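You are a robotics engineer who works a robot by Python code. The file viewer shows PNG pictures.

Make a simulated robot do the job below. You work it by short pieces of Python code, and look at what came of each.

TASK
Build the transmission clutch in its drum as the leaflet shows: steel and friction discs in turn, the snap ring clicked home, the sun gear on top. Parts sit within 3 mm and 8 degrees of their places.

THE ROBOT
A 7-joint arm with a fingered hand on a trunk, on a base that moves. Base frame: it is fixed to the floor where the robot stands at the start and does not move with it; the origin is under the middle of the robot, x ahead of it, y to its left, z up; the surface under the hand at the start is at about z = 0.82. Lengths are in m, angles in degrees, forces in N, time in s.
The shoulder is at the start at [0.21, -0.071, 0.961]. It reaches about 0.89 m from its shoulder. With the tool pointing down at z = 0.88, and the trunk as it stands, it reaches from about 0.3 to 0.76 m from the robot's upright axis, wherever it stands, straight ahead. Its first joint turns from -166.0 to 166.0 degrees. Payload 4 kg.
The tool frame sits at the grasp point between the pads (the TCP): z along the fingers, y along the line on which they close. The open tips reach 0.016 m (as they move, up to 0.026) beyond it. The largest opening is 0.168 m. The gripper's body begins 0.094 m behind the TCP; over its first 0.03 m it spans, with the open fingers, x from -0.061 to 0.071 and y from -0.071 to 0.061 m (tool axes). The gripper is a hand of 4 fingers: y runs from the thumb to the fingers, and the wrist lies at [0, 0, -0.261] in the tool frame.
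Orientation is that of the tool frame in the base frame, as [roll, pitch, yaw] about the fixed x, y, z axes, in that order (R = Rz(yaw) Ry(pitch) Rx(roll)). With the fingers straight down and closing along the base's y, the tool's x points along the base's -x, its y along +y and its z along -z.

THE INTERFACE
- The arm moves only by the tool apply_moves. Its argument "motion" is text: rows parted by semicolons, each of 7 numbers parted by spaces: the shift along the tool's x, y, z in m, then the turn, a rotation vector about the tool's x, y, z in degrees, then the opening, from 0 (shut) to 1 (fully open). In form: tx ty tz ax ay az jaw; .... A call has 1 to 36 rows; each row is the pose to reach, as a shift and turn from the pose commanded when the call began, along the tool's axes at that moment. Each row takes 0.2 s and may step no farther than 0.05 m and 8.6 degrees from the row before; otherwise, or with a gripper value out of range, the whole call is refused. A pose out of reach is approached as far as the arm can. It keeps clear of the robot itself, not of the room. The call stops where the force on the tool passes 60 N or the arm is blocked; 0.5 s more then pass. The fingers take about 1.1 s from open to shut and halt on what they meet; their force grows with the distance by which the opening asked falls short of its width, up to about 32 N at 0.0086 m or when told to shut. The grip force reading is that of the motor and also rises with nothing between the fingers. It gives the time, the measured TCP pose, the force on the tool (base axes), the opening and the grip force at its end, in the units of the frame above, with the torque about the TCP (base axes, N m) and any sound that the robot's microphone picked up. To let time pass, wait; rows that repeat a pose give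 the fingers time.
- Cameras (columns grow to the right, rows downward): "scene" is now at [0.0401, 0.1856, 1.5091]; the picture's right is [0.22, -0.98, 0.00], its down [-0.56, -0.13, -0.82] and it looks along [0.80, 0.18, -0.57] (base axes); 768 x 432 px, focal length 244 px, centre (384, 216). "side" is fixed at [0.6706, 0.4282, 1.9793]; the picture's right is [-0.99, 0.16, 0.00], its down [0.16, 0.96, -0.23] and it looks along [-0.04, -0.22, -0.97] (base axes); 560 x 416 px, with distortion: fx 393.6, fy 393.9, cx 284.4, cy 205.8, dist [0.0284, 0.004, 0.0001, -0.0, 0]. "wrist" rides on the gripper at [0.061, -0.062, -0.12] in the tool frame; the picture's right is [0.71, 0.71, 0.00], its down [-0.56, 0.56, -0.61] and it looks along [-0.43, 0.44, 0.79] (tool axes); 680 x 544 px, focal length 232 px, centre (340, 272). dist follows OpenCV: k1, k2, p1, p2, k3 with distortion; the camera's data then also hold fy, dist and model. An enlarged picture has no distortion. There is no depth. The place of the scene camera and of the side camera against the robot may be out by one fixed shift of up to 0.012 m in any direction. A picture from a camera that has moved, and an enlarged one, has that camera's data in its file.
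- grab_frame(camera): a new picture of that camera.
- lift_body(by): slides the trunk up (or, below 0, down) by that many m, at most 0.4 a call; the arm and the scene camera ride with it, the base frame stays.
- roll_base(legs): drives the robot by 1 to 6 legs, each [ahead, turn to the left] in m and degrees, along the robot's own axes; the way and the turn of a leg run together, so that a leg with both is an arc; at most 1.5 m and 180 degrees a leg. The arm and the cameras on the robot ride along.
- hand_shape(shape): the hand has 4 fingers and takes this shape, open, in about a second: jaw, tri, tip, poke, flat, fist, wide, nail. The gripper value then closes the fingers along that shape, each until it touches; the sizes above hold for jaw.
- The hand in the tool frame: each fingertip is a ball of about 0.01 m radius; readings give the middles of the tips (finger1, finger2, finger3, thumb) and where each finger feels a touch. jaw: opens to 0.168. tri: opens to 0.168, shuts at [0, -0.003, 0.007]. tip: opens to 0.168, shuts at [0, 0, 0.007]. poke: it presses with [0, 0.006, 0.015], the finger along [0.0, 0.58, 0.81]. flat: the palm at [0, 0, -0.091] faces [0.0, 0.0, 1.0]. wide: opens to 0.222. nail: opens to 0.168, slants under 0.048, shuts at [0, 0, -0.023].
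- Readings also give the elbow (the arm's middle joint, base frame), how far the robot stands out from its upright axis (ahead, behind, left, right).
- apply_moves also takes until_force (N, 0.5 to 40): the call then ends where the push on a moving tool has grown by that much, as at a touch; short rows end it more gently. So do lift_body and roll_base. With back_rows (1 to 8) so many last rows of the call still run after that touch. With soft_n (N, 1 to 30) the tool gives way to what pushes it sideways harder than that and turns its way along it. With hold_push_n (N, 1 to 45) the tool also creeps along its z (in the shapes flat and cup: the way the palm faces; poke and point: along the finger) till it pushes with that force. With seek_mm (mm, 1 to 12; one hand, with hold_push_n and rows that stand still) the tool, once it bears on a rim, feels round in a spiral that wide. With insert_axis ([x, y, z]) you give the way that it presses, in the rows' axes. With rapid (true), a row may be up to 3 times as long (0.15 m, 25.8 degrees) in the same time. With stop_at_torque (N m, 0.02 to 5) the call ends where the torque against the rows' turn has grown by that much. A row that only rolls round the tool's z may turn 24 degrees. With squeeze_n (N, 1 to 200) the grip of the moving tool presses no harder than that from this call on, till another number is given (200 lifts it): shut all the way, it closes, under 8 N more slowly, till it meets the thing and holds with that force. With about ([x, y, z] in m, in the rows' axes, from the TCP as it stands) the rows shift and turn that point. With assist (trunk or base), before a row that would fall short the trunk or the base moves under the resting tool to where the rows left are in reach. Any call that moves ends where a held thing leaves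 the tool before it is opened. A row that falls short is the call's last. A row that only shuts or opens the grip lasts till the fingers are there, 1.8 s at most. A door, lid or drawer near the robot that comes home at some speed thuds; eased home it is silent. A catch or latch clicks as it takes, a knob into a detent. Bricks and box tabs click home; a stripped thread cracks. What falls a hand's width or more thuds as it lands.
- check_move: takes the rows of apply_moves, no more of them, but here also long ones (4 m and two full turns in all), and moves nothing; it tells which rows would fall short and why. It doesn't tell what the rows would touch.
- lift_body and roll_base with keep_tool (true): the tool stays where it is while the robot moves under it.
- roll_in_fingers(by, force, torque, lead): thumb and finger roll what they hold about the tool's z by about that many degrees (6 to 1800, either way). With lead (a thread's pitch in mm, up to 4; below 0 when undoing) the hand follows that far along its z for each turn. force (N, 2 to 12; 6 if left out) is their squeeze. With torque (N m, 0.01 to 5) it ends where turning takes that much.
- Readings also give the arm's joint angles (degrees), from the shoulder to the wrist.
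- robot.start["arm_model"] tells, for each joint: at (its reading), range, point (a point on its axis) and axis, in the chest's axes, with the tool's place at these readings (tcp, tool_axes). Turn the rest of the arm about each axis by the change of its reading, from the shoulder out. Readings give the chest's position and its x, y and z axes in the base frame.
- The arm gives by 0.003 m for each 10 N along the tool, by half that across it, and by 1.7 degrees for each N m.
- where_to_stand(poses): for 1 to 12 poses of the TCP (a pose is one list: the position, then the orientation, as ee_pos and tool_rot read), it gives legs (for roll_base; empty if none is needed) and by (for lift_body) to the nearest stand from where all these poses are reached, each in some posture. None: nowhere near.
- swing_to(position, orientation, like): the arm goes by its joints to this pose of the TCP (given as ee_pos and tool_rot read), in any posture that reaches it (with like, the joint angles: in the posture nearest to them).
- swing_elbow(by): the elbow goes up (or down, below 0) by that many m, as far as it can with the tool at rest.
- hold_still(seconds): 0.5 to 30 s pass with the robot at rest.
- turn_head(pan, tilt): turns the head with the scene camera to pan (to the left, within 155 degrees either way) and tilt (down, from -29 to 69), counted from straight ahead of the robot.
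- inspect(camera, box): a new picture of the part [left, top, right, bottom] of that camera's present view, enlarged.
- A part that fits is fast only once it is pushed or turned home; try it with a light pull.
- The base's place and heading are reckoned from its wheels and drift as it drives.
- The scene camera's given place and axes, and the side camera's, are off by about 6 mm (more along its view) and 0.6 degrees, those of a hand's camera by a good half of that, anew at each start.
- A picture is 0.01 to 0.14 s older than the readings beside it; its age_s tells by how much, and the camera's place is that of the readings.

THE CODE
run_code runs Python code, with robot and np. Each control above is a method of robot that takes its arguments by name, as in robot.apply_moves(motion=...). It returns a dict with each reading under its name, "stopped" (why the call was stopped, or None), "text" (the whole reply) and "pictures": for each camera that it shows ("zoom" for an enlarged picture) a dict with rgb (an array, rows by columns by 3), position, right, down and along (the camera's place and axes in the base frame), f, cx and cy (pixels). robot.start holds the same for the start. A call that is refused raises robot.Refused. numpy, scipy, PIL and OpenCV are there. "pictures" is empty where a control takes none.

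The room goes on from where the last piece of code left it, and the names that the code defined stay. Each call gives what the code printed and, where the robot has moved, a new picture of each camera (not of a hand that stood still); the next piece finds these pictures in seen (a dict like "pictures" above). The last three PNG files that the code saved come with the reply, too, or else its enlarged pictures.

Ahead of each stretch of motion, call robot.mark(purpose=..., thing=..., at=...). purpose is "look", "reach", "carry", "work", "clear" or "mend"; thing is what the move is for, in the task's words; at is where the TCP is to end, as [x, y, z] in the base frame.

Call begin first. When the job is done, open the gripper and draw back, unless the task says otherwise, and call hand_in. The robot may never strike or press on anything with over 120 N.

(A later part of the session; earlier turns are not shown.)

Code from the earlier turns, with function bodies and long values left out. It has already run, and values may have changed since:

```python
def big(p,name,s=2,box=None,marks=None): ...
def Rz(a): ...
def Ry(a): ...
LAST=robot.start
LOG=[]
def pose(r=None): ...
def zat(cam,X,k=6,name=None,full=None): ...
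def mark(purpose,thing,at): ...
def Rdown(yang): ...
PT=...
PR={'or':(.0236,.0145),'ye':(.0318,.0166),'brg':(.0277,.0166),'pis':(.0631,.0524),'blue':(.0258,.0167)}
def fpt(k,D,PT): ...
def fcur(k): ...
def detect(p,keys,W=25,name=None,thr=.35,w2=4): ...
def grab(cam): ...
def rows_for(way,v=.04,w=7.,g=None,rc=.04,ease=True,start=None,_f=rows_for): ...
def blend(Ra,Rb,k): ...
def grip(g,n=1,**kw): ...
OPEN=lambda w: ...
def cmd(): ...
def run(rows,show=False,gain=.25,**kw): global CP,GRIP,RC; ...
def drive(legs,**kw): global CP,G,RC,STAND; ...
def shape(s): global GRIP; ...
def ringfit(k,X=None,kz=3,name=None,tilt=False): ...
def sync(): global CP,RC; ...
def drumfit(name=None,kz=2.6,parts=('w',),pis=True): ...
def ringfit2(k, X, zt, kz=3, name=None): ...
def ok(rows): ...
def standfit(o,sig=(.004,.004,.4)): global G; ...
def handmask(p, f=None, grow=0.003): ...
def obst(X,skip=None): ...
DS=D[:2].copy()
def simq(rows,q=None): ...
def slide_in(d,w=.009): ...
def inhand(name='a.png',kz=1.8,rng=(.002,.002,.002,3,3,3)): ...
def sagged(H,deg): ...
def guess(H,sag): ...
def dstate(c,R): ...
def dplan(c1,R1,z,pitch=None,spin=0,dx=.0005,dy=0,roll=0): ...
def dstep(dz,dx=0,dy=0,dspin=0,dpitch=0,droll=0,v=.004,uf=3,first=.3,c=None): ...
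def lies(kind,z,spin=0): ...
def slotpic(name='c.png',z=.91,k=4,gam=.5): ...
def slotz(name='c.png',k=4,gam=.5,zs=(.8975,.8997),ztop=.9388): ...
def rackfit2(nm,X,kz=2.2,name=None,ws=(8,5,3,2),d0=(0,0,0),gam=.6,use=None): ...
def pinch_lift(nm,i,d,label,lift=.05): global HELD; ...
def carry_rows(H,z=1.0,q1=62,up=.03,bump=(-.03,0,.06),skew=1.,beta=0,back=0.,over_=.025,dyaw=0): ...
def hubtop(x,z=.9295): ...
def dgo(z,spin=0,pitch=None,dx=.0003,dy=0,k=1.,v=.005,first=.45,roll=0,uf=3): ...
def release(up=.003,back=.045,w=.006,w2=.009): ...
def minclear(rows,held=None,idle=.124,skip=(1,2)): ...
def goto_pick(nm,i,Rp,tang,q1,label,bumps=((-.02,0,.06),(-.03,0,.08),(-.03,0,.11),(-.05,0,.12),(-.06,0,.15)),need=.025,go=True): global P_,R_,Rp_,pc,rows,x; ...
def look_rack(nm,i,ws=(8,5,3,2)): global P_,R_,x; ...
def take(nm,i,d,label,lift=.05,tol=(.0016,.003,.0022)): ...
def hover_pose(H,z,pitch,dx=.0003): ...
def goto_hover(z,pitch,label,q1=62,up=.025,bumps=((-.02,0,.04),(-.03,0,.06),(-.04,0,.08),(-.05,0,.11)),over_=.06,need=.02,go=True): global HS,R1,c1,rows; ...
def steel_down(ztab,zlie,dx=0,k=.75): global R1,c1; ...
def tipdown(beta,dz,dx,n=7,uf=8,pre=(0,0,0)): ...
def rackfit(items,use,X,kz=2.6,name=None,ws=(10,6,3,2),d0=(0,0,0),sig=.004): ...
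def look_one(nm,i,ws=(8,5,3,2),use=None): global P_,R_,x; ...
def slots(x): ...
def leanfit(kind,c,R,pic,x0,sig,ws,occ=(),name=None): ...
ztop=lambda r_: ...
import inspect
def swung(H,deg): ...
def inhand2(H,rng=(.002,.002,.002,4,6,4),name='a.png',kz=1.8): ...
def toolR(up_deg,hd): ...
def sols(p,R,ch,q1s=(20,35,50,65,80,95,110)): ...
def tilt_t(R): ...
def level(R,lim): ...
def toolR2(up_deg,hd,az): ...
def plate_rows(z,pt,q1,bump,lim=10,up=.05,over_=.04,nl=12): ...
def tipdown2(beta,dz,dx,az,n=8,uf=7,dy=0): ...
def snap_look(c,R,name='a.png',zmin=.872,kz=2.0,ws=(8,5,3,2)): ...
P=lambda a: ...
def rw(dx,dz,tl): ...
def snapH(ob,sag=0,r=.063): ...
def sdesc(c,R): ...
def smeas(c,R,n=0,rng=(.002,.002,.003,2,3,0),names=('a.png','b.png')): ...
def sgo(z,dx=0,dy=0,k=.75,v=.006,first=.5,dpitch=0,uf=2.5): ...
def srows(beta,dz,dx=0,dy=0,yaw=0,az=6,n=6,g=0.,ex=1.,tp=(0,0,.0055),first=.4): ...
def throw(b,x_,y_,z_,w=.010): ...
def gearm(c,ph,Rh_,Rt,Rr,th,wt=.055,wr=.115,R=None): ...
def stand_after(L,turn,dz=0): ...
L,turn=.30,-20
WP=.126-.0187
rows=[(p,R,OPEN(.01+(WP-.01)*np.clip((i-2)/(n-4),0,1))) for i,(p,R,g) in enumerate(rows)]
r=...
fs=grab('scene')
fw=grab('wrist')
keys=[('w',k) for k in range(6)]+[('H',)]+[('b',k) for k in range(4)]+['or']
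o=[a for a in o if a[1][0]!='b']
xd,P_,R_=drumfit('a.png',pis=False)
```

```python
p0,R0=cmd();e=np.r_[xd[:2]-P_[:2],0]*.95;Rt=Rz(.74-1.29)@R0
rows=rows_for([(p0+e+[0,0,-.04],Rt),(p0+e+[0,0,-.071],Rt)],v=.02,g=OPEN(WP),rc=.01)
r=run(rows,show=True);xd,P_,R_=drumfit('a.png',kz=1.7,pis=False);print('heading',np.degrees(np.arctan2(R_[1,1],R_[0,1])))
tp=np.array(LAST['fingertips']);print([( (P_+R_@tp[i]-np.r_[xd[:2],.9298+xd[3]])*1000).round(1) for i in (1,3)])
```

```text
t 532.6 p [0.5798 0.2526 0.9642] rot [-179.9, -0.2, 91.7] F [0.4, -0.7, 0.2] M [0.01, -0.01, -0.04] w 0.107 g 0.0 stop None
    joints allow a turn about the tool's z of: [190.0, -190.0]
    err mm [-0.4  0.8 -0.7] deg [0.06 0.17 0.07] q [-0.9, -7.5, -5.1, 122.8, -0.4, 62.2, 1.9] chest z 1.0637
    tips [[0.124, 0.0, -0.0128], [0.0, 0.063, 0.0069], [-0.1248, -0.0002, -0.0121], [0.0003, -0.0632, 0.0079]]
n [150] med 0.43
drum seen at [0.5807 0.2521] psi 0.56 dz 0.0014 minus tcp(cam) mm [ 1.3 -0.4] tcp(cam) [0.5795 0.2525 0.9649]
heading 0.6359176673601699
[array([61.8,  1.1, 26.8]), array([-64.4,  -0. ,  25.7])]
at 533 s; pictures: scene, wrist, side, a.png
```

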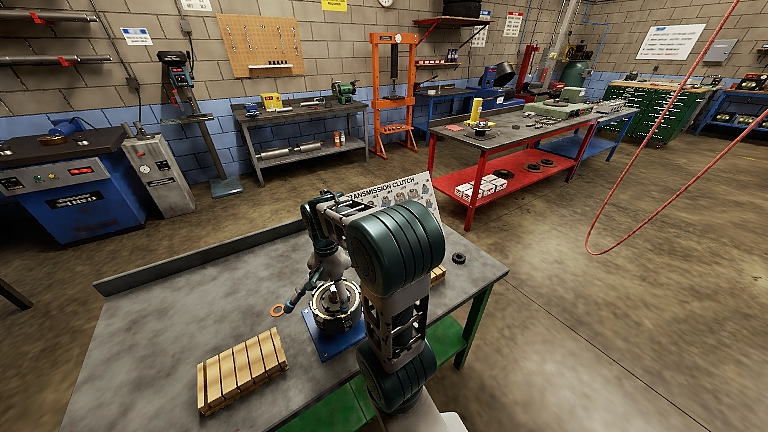

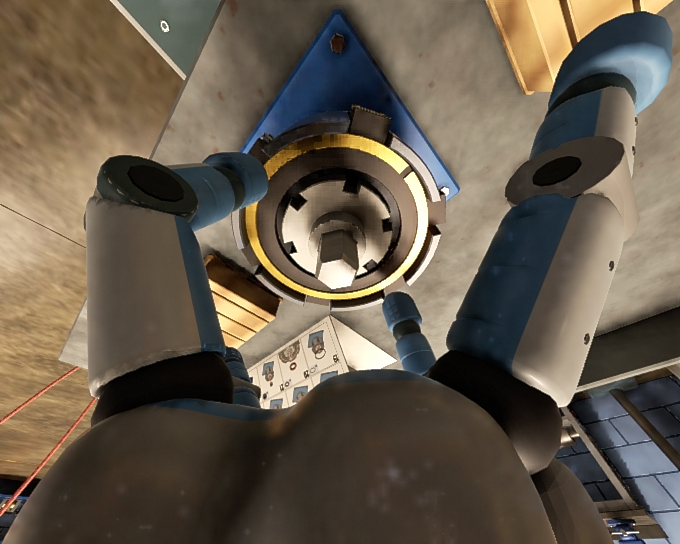

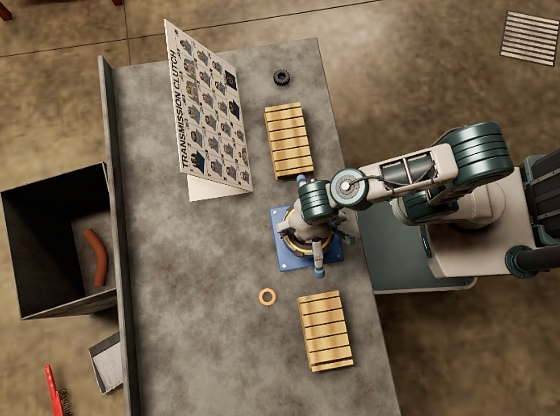

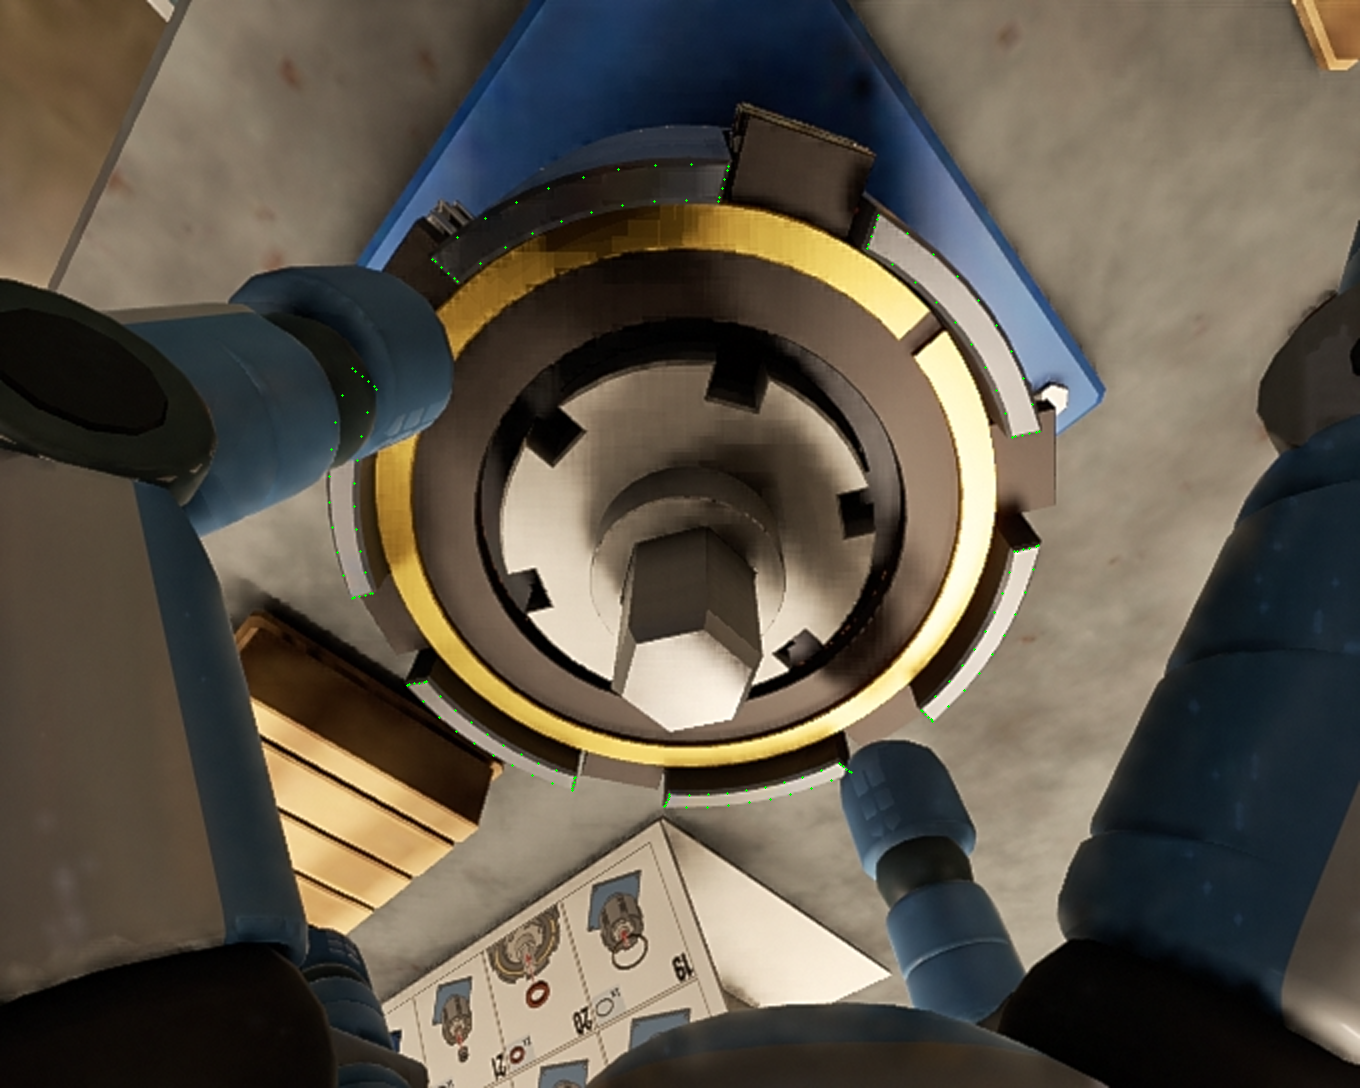

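```python
p0,R0=cmd();e=np.r_[(xd[:2]-P_[:2])*.75,0];mark('work','snap ring',p0+e+[0,0,-.022])
rows=[(p0+e*min(1,(i+1)/2)+[0,0,-z],R0,OPEN(WP)) for i,z in enumerate((.005,.010,.014,.017,.0195,.022,.024,.026,.028,.030))]
r=run(rows,until_force=18,show=True);print(r.keys())
f=grab('wrist');w=zat('wrist',[DS[0],DS[1],.93],1.6,full=f);v=dict(w);v['rgb']=(255*(np.asarray(w['rgb'])/255.)**.7).astype(np.uint8);big(v,'a.png',2)
```

```text
t 535.3 p [0.5811 0.2517 0.9436] rot [-179.9, -0.2, 91.7] F [-0.5, 0.2, 5.4] M [-0.01, 0.04, 0.04] w 0.1087 g 0.0 stop stopped in row 10: the force on the tool changed by as much as was asked; the commanded pose now lies on the row's line, as far along as the tool got
    touch: [-, [-0.0002, 0.0635, 0.0153], -, [0.0012, -0.0621, 0.015]]
    joints allow a turn about the tool's z of: [190.0, -190.0]
    heard: snap
    stopped in row 10: the force on the tool changed by as much as was asked; the commanded pose now lies on the row's line, as far along as the tool got
    err mm [ 0.  -0.   8.9] deg [0.05 0.13 0.05] q [-0.8, -7.4, -2.8, 124.9, -0.3, 57.9, 1.7] chest z 1.0636
    tips [[0.124, 0.0, -0.0128], [0.0, 0.063, 0.0069], [-0.1248, -0.0002, -0.0121], [0.0003, -0.0632, 0.0079]]
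dict_keys(['stopped', 'text', 'clock', 'ee_pos', 'tool_rot', 'wrist_force', 'ft_torque', 'gripper_width', 'grip_force', 'shape', 'fingertips', 'touch', 'joint angles', 'elbow', "joints allow a turn about the tool's z of", 'trunk travel left (down, up)', 'robot x, y, heading', 'stands out', 'chest position', 'chest axes', 'head pan, tilt', 'heard', 'stopped in row 10', 'pictures'])
at 535 s; pictures: scene, wrist, side, a.png
```

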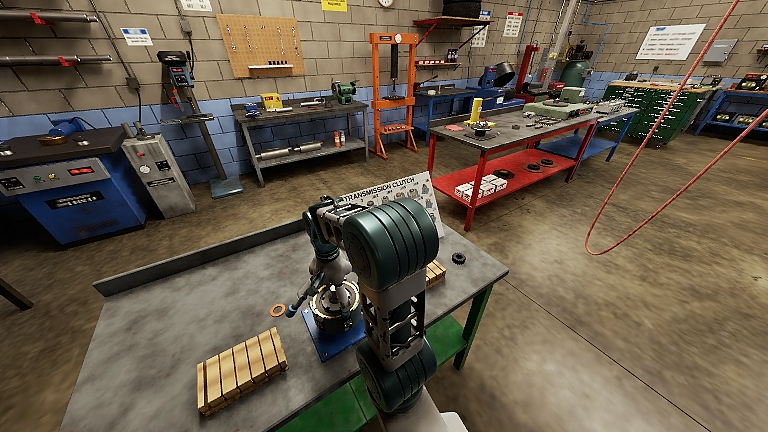

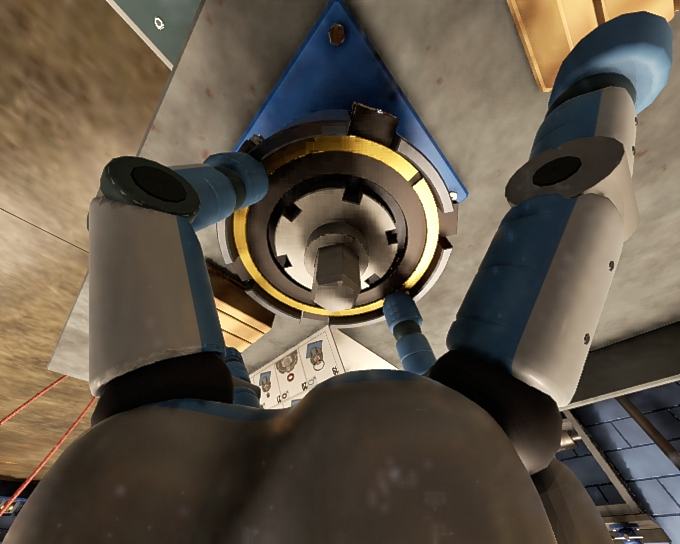

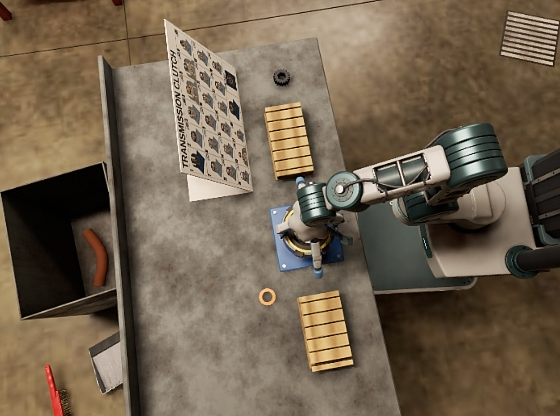

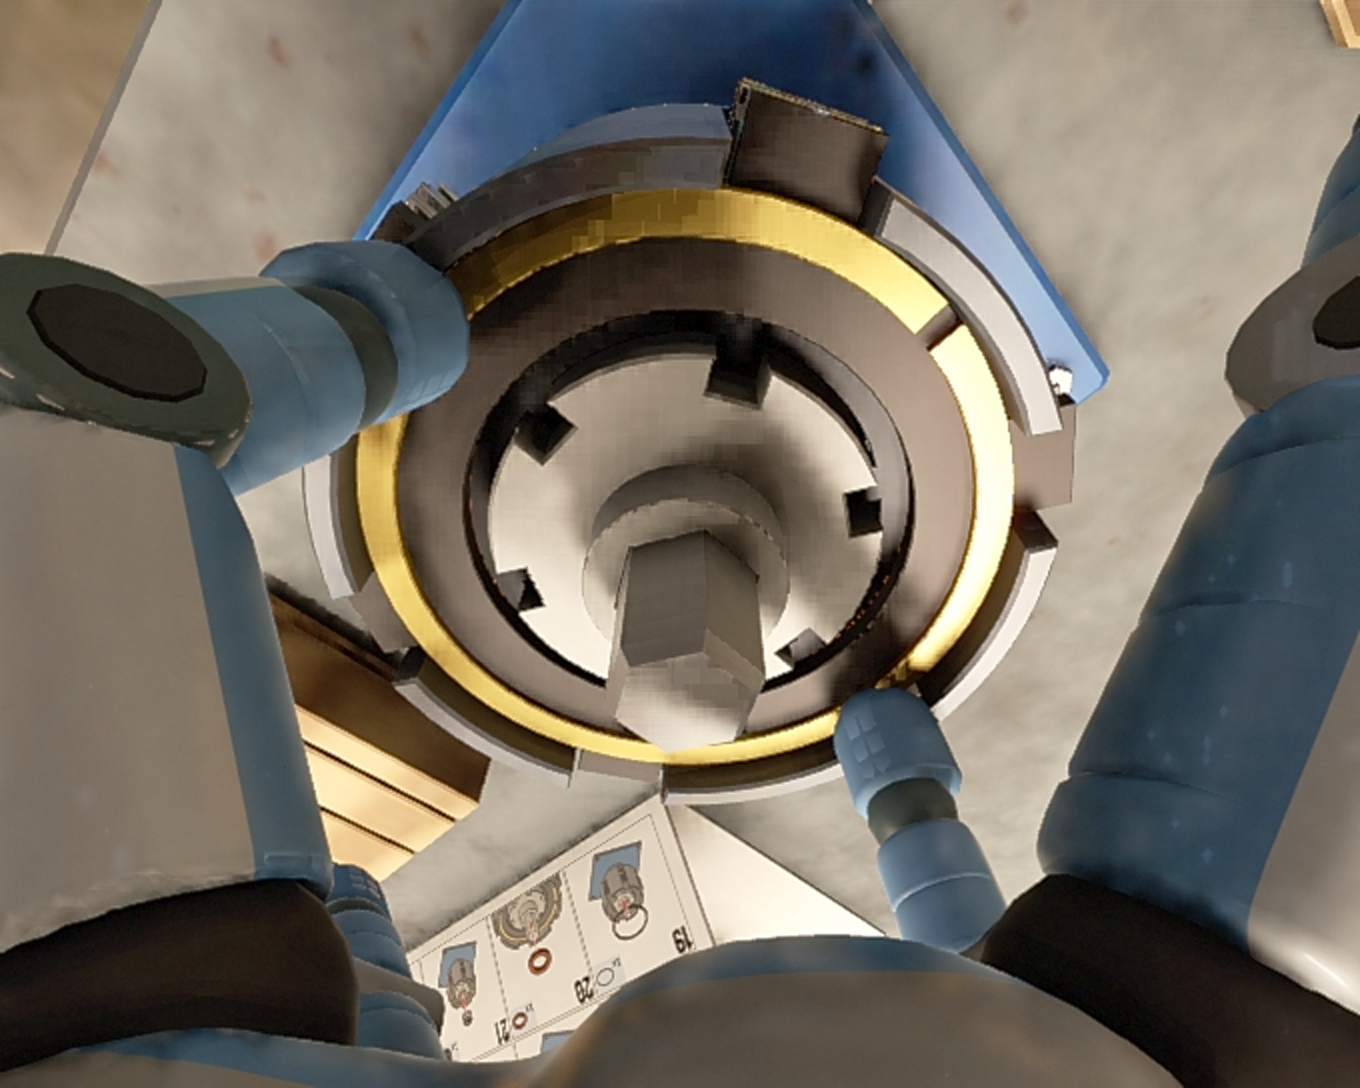

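```python
for a in LOG:
    if 130<a['clock']<206:
        t=np.array(a['fingertips']);print(a['clock'],a['shape'],np.round(a['ee_pos'],4),a['tool_rot'],'F',a['wrist_force'],'w',a['gripper_width'],'g',a['grip_force'],t[[1,3]][:,1:].tolist(),a.get('touch'),(a['stopped'] or '')[:30])
```

```text
131.6 nail [0.5875 0.2941 0.8953] [180.0, 0.1, -148.6] F [1.0, 0.1, 0.1] w 0.0501 g 0.0 [[0.0327, -0.0215], [-0.0345, -0.0199]] [[0.0721, 0.0008, -0.0415], None, [-0.0738, 0.0006, -0.0423], None] 
137.2 nail [0.7483 0.5483 0.8476] [179.6, 0.2, -49.3] F [0.2, -0.1, -0.1] w 0.0536 g 0.2 [[0.0364, -0.0159], [-0.0362, -0.0161]] None 
138.3 nail [0.7555 0.5462 0.8315] [179.7, 0.1, -49.3] F [-0.3, 0.0, -0.8] w 0.0536 g 0.1 [[0.0364, -0.0159], [-0.0362, -0.0161]] None 
140.7 nail [0.7533 0.5465 0.8167] [180.0, 0.1, -51.2] F [0.1, -0.3, 2.8] w 0.0537 g 0.0 [[0.0364, -0.0159], [-0.0362, -0.0161]] [None, [-0.0017, 0.0315, -0.0086], None, [-0.0019, -0.0324, -0.0095]] stopped in row 9: the force on
141.7 nail [0.7521 0.5464 0.8152] [-179.6, 0.3, -51.1] F [0.0, -0.9, 10.1] w 0.0536 g 0.1 [[0.0364, -0.0159], [-0.0362, -0.0161]] [None, [-0.0013, 0.0324, -0.01], [-0.1239, 0.0006, -0.0043], [-0.0006, -0.0318, -0.0097]] 
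142.4 nail [0.7532 0.5472 0.8175] [-179.5, 0.2, -51.1] F [-1.4, -1.2, 11.0] w 0.0529 g 5.2 [[0.0358, -0.0183], [-0.0342, -0.0172]] [[0.1228, 0.0001, -0.0037], [-0.001, 0.0316, -0.009], [-0.1228, 0.0, -0.0032], [-0.0012, -0.0323, -0.0086]] 
144.2 nail [0.752  0.5468 0.8646] [179.9, -0.6, -52.4] F [0.3, 0.3, -2.2] w 0.0528 g 4.7 [[0.0339, -0.0183], [-0.0332, -0.018]] [None, [-0.0027, 0.0322, -0.0078], None, [-0.0008, -0.0321, -0.0071]] 
148.3 nail [0.5884 0.2927 0.9858] [180.0, 0.1, -88.5] F [0.4, -0.4, -1.1] w 0.0528 g 5.2 [[0.0339, -0.0183], [-0.0355, -0.018]] [None, [-0.0018, 0.0321, -0.008], None, [0.0005, -0.032, -0.0069]] 
148.8 nail [0.5884 0.2927 0.986 ] [180.0, 0.1, -88.5] F [0.2, 0.3, -1.2] w 0.0528 g 5.4 [[0.0339, -0.0183], [-0.0355, -0.018]] [None, [-0.0017, 0.0316, -0.0073], None, [-0.0003, -0.0319, -0.0074]] 
155.0 nail [0.5889 0.294  0.9001] [179.9, 0.1, -88.5] F [-0.8, 2.9, -1.1] w 0.0528 g 5.0 [[0.0339, -0.0183], [-0.0355, -0.018]] [None, [-0.002, 0.0317, -0.0077], [-0.0754, -0.0008, -0.0363], [-0.0007, -0.031, -0.0065]] the force on the tool changed 
156.6 nail [0.5889 0.2937 0.9004] [179.9, 0.1, -88.5] F [0.8, 0.9, 0.3] w 0.061 g 0.2 [[0.0376, -0.0072], [-0.0382, -0.0071]] [None, [0.0102, 0.067, -0.0337], [-0.0756, -0.0002, -0.0355], None] 
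158.7 nail [0.5869 0.2922 1.0032] [180.0, 0.1, -88.5] F [0.2, 0.0, 0.3] w 0.0612 g 0.0 [[0.0395, -0.0069], [-0.0395, -0.0069]] None 
159.8 nail [0.5884 0.2921 1.0544] [179.9, 0.2, -88.5] F [0.2, -0.2, -0.2] w 0.0612 g 0.1 [[0.0395, -0.0069], [-0.0395, -0.0069]] None 
161.4 poke [0.5882 0.2921 1.0545] [180.0, 0.1, -88.5] F [-0.2, -1.2, -0.3] w 0.0 g 0.0 [[0.0207, -0.021], [0.0016, 0.0059]] None 
164.8 poke [0.9473 0.3369 0.9505] [-158.1, -0.1, -124.0] F [0.8, -0.4, 0.4] w 0.0 g 0.0 [[0.0211, -0.0255], [-0.0004, 0.0069]] None 
166.4 poke [1.0043 0.2695 0.8661] [-158.0, -0.1, -124.2] F [0.6, -0.9, -0.1] w 0.0 g 0.1 [[0.0211, -0.0255], [-0.0004, 0.0069]] None 
168.7 poke [1.002  0.2704 0.8358] [-158.0, 0.1, -124.1] F [-0.2, 0.5, 0.7] w 0.0 g 0.1 [[0.0211, -0.0255], [-0.0004, 0.0069]] [None, None, None, [-0.0016, 0.0, 0.0176]] stopped in row 6: the force on
172.3 poke [0.8757 0.408  0.8417] [-157.9, 0.0, -124.1] F [0.0, 0.4, 0.0] w 0.0 g 0.1 [[0.0211, -0.0255], [-0.0004, 0.0069]] [None, None, None, [-0.0015, -0.0007, 0.0178]] 
175.9 poke [1.0243 0.1085 0.9008] [-146.2, 0.2, -139.3] F [0.5, 0.1, -0.1] w 0.0 g 0.0 [[0.0211, -0.0255], [-0.0004, 0.0069]] None 
177.9 poke [1.0184 0.1077 0.8727] [-146.1, 0.0, -139.6] F [-0.1, -0.4, 0.1] w 0.0 g 0.1 [[0.0211, -0.0255], [-0.0004, 0.0069]] None 
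181.6 poke [0.8848 0.255  0.8724] [-145.9, -0.1, -139.3] F [0.8, -1.4, 0.4] w 0.0 g 0.0 [[0.0211, -0.0255], [-0.0004, 0.0069]] [None, None, None, [0.0031, 0.0053, 0.003]] 
183.8 poke [0.8917 0.3757 0.93  ] [-179.7, -0.4, -148.1] F [-0.2, 1.1, 0.1] w 0.0 g 0.0 [[0.0211, -0.0255], [-0.0004, 0.0069]] None 
184.7 nail [0.8917 0.3752 0.9297] [-180.0, -0.2, -148.2] F [0.2, -0.1, 0.5] w 0.1666 g 0.2 [[0.0908, 0.0072], [-0.092, 0.0068]] None 
186.9 nail [0.8943 0.3851 0.8601] [-180.0, -0.2, -148.2] F [0.1, -0.2, 0.3] w 0.0527 g 2.2 [[0.0351, -0.0179], [-0.0351, -0.0192]] None 
188.3 nail [0.8962 0.3826 0.8253] [-179.8, 0.1, -148.6] F [-0.5, 0.3, 0.4] w 0.0498 g 0.1 [[0.0334, -0.0217], [-0.034, -0.0207]] None 
190.5 nail [0.8971 0.3852 0.8153] [179.8, 0.0, -148.9] F [-0.8, 0.4, 2.5] w 0.0498 g 0.1 [[0.0334, -0.0217], [-0.034, -0.0207]] [[0.125, -0.001, -0.0047], None, [-0.1235, 0.0002, -0.0056], None] stopped in row 7: the force on
192.2 nail [0.8974 0.3865 0.8099] [180.0, 0.3, -148.7] F [1.1, 0.8, 24.5] w 0.0496 g 0.2 [[0.0344, -0.021], [-0.034, -0.0207]] [[0.1287, 0.0003, -0.0114], [0.001, 0.0277, -0.015], [-0.129, 0.0003, -0.0101], [0.0021, -0.0296, -0.0118]] 
193.2 nail [0.8972 0.3863 0.8097] [179.9, 0.2, -148.8] F [-0.7, 1.3, 28.8] w 0.0445 g 5.2 [[0.0321, -0.0239], [-0.0318, -0.0225]] [[0.1291, 0.0001, -0.0114], [0.001, 0.0281, -0.0153], [-0.1276, 0.0001, -0.0097], [0.001, -0.027, -0.016]] 
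195.1 nail [0.8968 0.3838 0.8619] [179.6, -0.1, -148.7] F [1.0, 0.3, -0.6] w 0.0443 g 5.2 [[0.0304, -0.0234], [-0.0308, -0.022]] [None, [0.0018, 0.0277, -0.0137], None, [-0.0029, -0.0282, -0.0129]] 
198.7 nail [0.5876 0.2942 0.9789] [179.7, 0.2, -148.3] F [-0.6, 0.1, -0.4] w 0.0443 g 4.8 [[0.0304, -0.0234], [-0.0308, -0.022]] [None, [0.0019, 0.0277, -0.0133], None, [-0.0034, -0.0284, -0.0134]] 
202.2 nail [0.5867 0.2942 0.898 ] [-179.7, 0.0, -148.8] F [1.2, -0.4, -0.6] w 0.0438 g 5.1 [[0.0304, -0.0234], [-0.0311, -0.0219]] [None, [0.002, 0.028, -0.0137], [-0.0743, 0.0011, -0.0383], [-0.0028, -0.0275, -0.0114]] 
203.4 nail [0.5864 0.294  0.8983] [-179.6, -0.1, -148.8] F [1.2, 1.2, 1.5] w 0.0524 g 0.1 [[0.0347, -0.0181], [-0.0359, -0.0181]] [None, None, [-0.0744, 0.0011, -0.0366], None] 
205.9 nail [0.6663 0.2989 1.0244] [-180.0, -0.2, -169.1] F [0.1, -0.4, -0.2] w 0.0522 g 0.1 [[0.0347, -0.0181], [-0.0359, -0.0181]] None
at 535 s; pictures: none, as the robot has not moved
```

```python
p0,R0=cmd();W0=PT['or'].copy();Rw=Rdown(15);ph=np.r_[W0[:2],.915]
way=[(p0+[0,0,.062],R0),(p0+[.04,.045,.072],blend(R0,Rw,.3)),(np.r_[W0[:2]-[.02,.022],.985],Rw),(ph,Rw)]
rows=rows_for(way,v=.035,w=7.,g=OPEN(WP),rc=.03);n=len(rows)
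rows=[(p,R,OPEN(WP+(.168-WP)*np.clip((i-1)/(n-2),0,1))) for i,(p,R,g) in enumerate(rows)];simq(rows)
def tips_clear(rows):
    out=[]
    for p,R,g in rows:
        h_=g*.084+.0093;X=p+np.array([[0,h_,.007],[0,-h_,.007],[.124,0,-.012],[-.124,0,-.012],[.072,-.073,-.135]])@R.T;o=obst(X);out.append(min((float((v-[.011,.011,.011,.011,.035]).min()),k) for k,v in o.items()))
    print(' '.join('%s%d'%(k,v*1000) for v,k in out))
tips_clear(rows)
if ok(rows):
    mark('reach','orange washer',[W0[0],W0[1],.812]);r=run(rows)
    r=shape('nail');p0,R0=cmd()
    rows=[(p0+[0,0,-z],R0,OPEN(w_)) for z,w_ in ((.008,.14),(.02,.11),(.034,.085),(.047,.062),(.057,.05),(.062,.046))]
    r=run(rows,squeeze_n=7,show=True)
    xw,P_,R_=ringfit2('or',W0,W0[2],kz=4,name='a.png')
```

```text
sim end [-14. -10.  32.  84.  -0.  64.   3.] err 0.0000 min margin 24 max step 6.0
drum5 shaft34 shaft34 shaft33 shaft41 drum43 drum43 drum47 drum51 rackS50 rackS41
t 538.0 p [0.7165 0.4113 0.9118] rot [180.0, -0.2, 105.8] F [-0.2, -0.1, 0.1] M [0.02, -0.03, 0.0] w 0.1681 g 0.1 stop None
    joints allow a turn about the tool's z of: [180.0, -180.0]
    err mm [-2.2  0.7 -3.2] deg [ 0.19  0.05 -0.17] q [-13.6, -10.1, 31.9, 84.1, -0.5, 64.0, 3.1] chest z 1.0637
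t 538.9 p [0.7166 0.4111 0.912 ] rot [180.0, -0.2, 105.8] F [0.3, -0.2, -0.3] M [0.0, 0.0, -0.02] w 0.1681 g 0.0 stop None
t 540.6 p [0.7189 0.4126 0.8515] rot [180.0, -0.2, 105.8] F [-0.1, -0.4, -0.3] M [-0.01, 0.02, -0.02] w 0.0641 g 0.0 stop None
    joints allow a turn about the tool's z of: [180.0, -180.0]
    err mm [ 0.8  1.8 -0.7] deg [ 0.14  0.04 -0.13] q [-13.4, -10.4, 37.6, 87.6, -0.4, 54.8, 3.2] chest z 1.0637
    tips [[0.124, 0.0, -0.0128], [-0.0003, 0.0431, 0.0013], [-0.1248, -0.0002, -0.0121], [-0.0001, -0.038, -0.0082]]
n [122] med 0.03
or at [0.7212 0.4081 0.0237 0.0149] in tool mm [-4.   2.2 25.5] tcp(cam) [0.718  0.4113 0.8524]
at 541 s; pictures: scene, wrist, side, a.png
```

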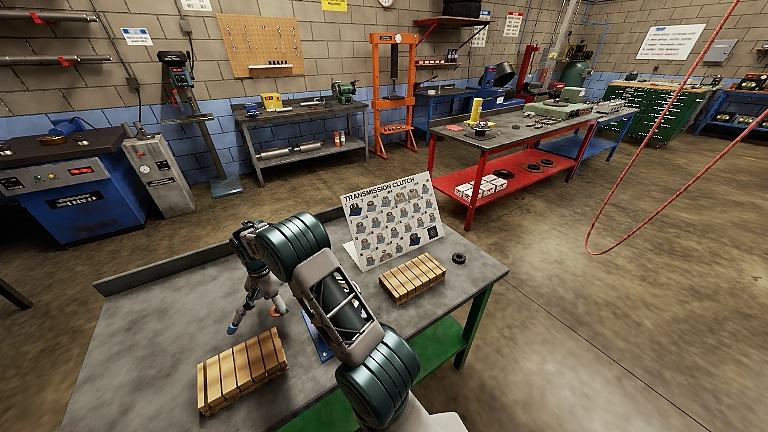

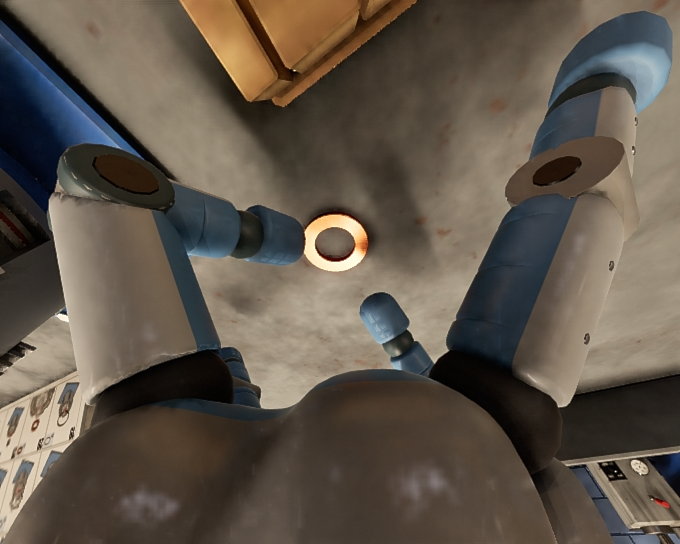

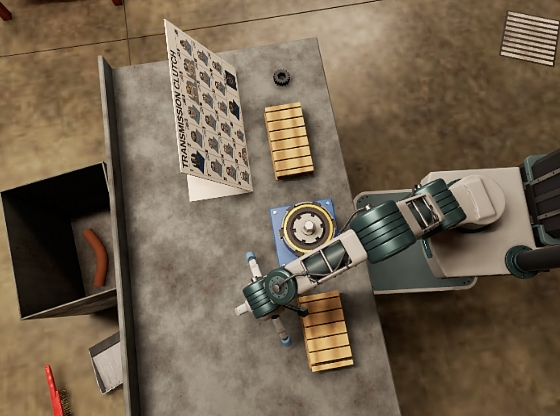

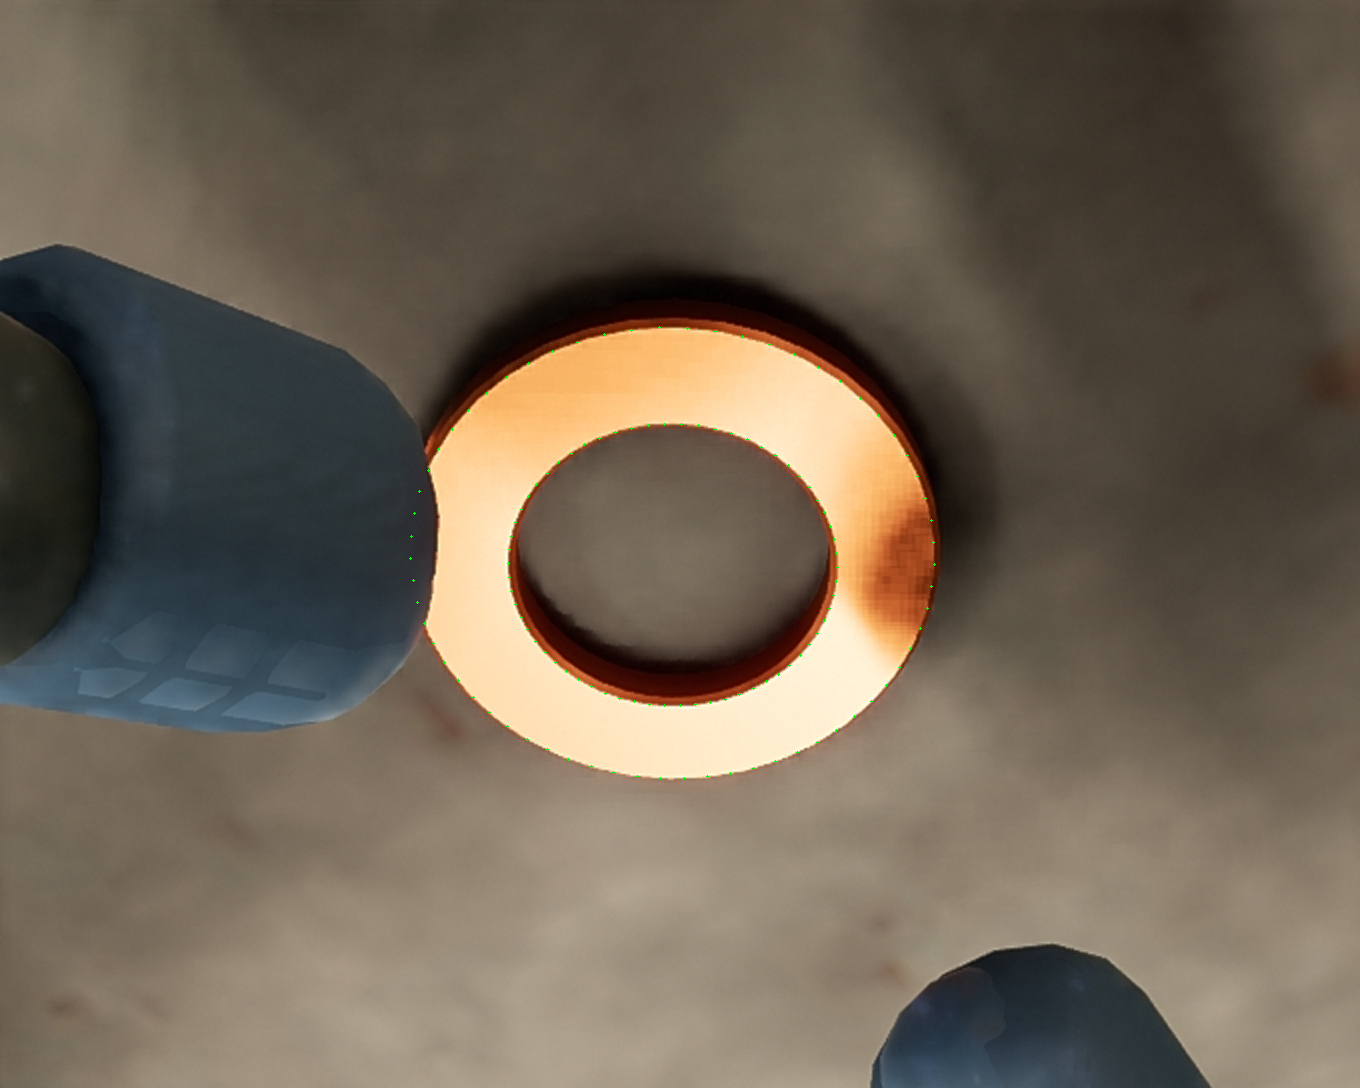

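```python
PR['or']=(.0237,.0149);p0,R0=cmd();e=np.r_[xw[:2]-P_[:2],0]*.8
rows=[(p0+e*s+[0,0,-z],R0,OPEN(.046)) for s,z in ((.4,.005),(.8,.011),(1,.017),(1,.022),(1,.026))]
r=run(rows,show=True)
xw3,w,off=ringfit('or',np.r_[xw[:2],.8275],kz=3.5,name='a.png')
```

```text
t 542.3 p [0.7218 0.4081 0.8251] rot [-179.9, -0.2, 105.8] F [0.2, -0.2, 0.2] M [-0.01, -0.04, 0.01] w 0.0465 g 0.1 stop None
    joints allow a turn about the tool's z of: [180.0, -180.0]
    err mm [ 1.  -0.5 -0.9] deg [ 0.08  0.13 -0.1 ] q [-13.1, -10.2, 41.0, 87.6, -0.4, 51.3, 2.7] chest z 1.0637
    tips [[0.1239, 0.0007, -0.0115], [-0.0004, 0.0315, -0.0233], [-0.124, 0.0, -0.0133], [-0.0004, -0.0327, -0.0225]]
n [90] med 0.22
or at [0.7206 0.4094 0.8271] in tool mm [ 0.8  0.3 -1.8] tcp(cam) [0.7205 0.4086 0.8253]
at 542 s; pictures: scene, wrist, side, a.png
```

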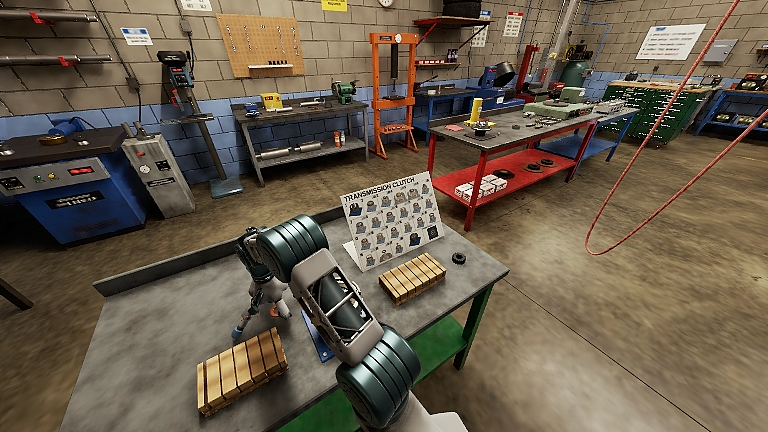

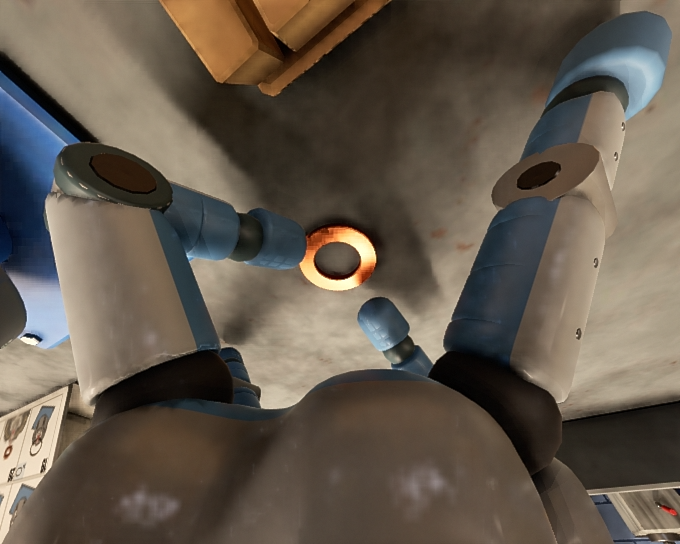

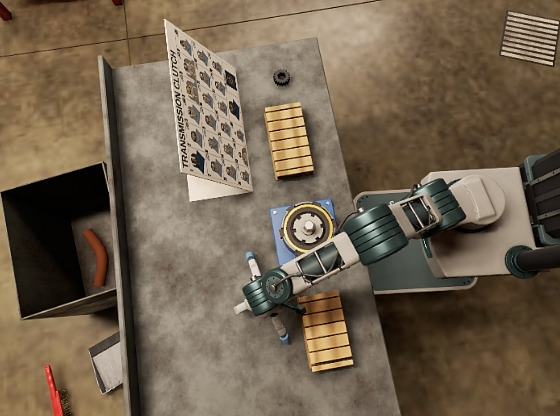

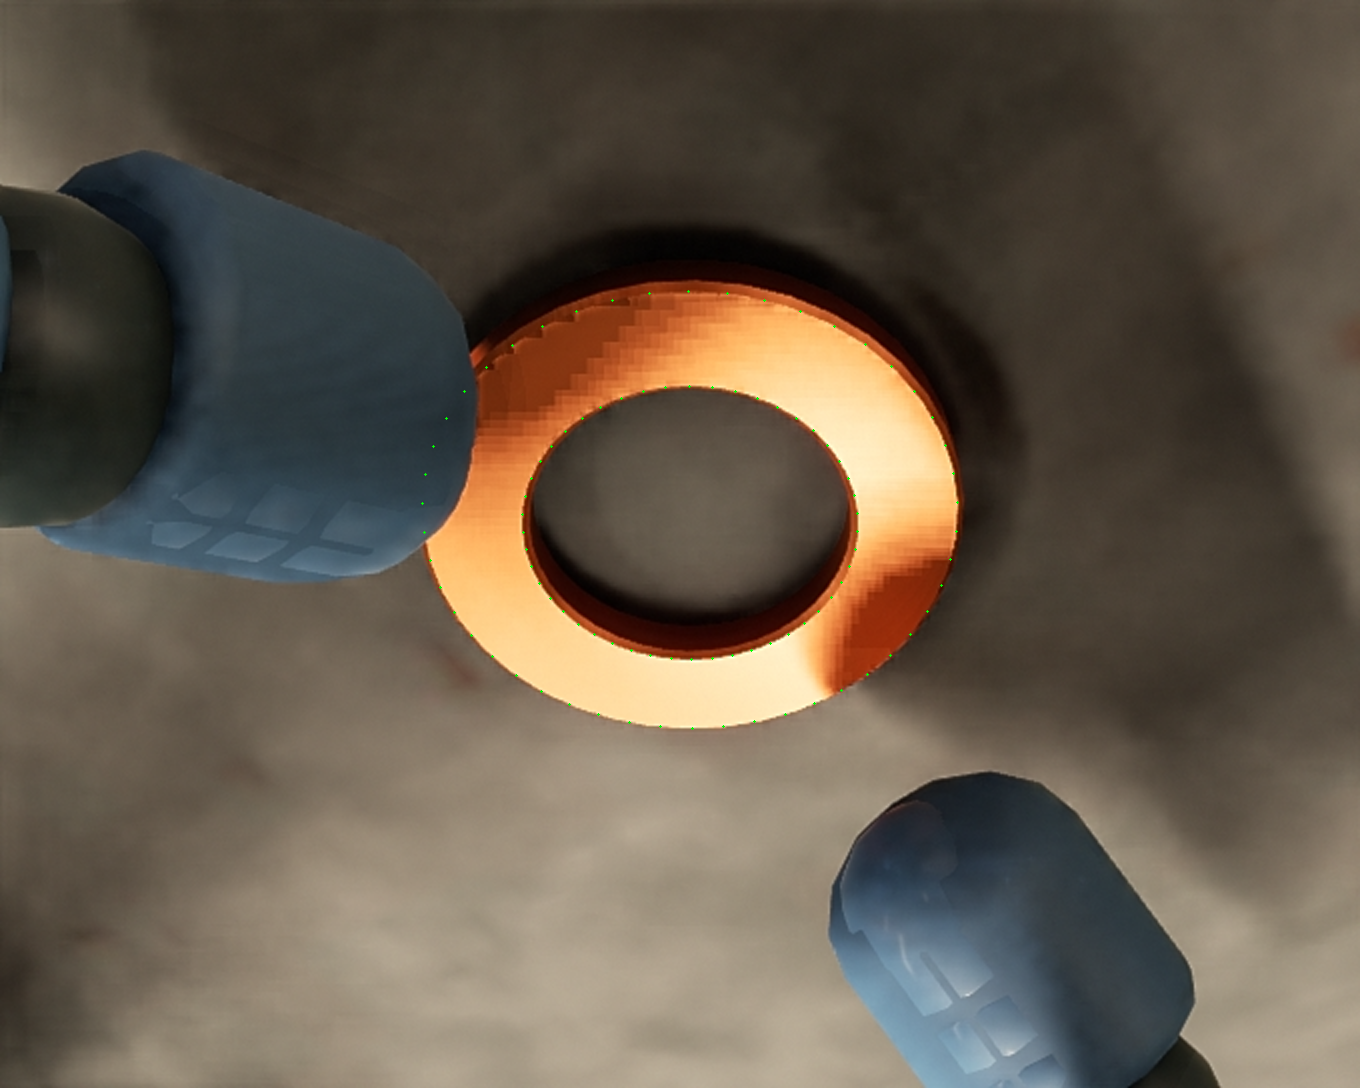

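```python
p0,R0=cmd();e=R0@np.r_[off[0]*.7,0,0]
r=run([(p0+e*min(1,(i+1)/2)+[0,0,-z],R0,OPEN(.046)) for i,z in enumerate((.003,.006,.008,.010,.012,.014))],until_force=4,show=True)
r=grip(OPEN(.046),n=6,hold_push_n=26)
xw3,w,off=ringfit('or',xw3,kz=3.2,name='a.png')
```

```text
t 544.2 p [0.7224 0.41   0.8143] rot [180.0, -0.2, 105.8] F [-0.1, -0.2, 1.2] M [-0.02, -0.01, 0.02] w 0.0465 g 0.1 stop stopped in row 6: the force on the tool changed by as much as was asked; the commanded pose now lies on the row's line, as far along as the tool got
    touch: [[0.1249, -0.0001, -0.0048], -, [-0.1261, -0.0002, -0.0062], -]
    joints allow a turn about the tool's z of: [180.0, -180.0]
    stopped in row 6: the force on the tool changed by as much as was asked; the commanded pose now lies on the row's line, as far along as the tool got
    err mm [1.4 0.9 2.5] deg [ 0.09 -0.   -0.07] q [-13.2, -10.2, 42.4, 87.6, -0.2, 49.8, 2.7] chest z 1.0636
    tips [[0.125, 0.0001, -0.0139], [-0.0004, 0.0315, -0.0233], [-0.1256, 0.0006, -0.0151], [-0.0004, -0.0327, -0.0225]]
t 546.0 p [0.7224 0.4105 0.8093] rot [179.3, 0.2, 105.8] F [-2.6, 1.3, 24.7] M [-0.15, -0.04, -0.05] w 0.0465 g 0.0 stop None
    mean force: [-0.92, 0.39, 18.38]
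    touch: [[0.1297, 0.0003, -0.0103], -, [-0.1279, 0.0, -0.0101], -]
    joints allow a turn about the tool's z of: [180.0, -180.0]
    err mm [ 1.4  1.4 -5. ] deg [-0.12 -0.78 -0.07] q [-13.3, -10.4, 43.2, 87.7, 0.3, 48.6, 2.5] chest z 1.0633
    tips [[0.1289, -0.0002, -0.0179], [-0.0004, 0.0315, -0.0233], [-0.1283, 0.0001, -0.0166], [-0.0004, -0.0327, -0.0225]]
n [91] med 0.21
or at [0.7215 0.4095 0.8264] in tool mm [ -0.2  -0.8 -17.5] tcp(cam) [0.7224 0.4099 0.8088]
at 546 s; pictures: scene, wrist, side, a.png
```

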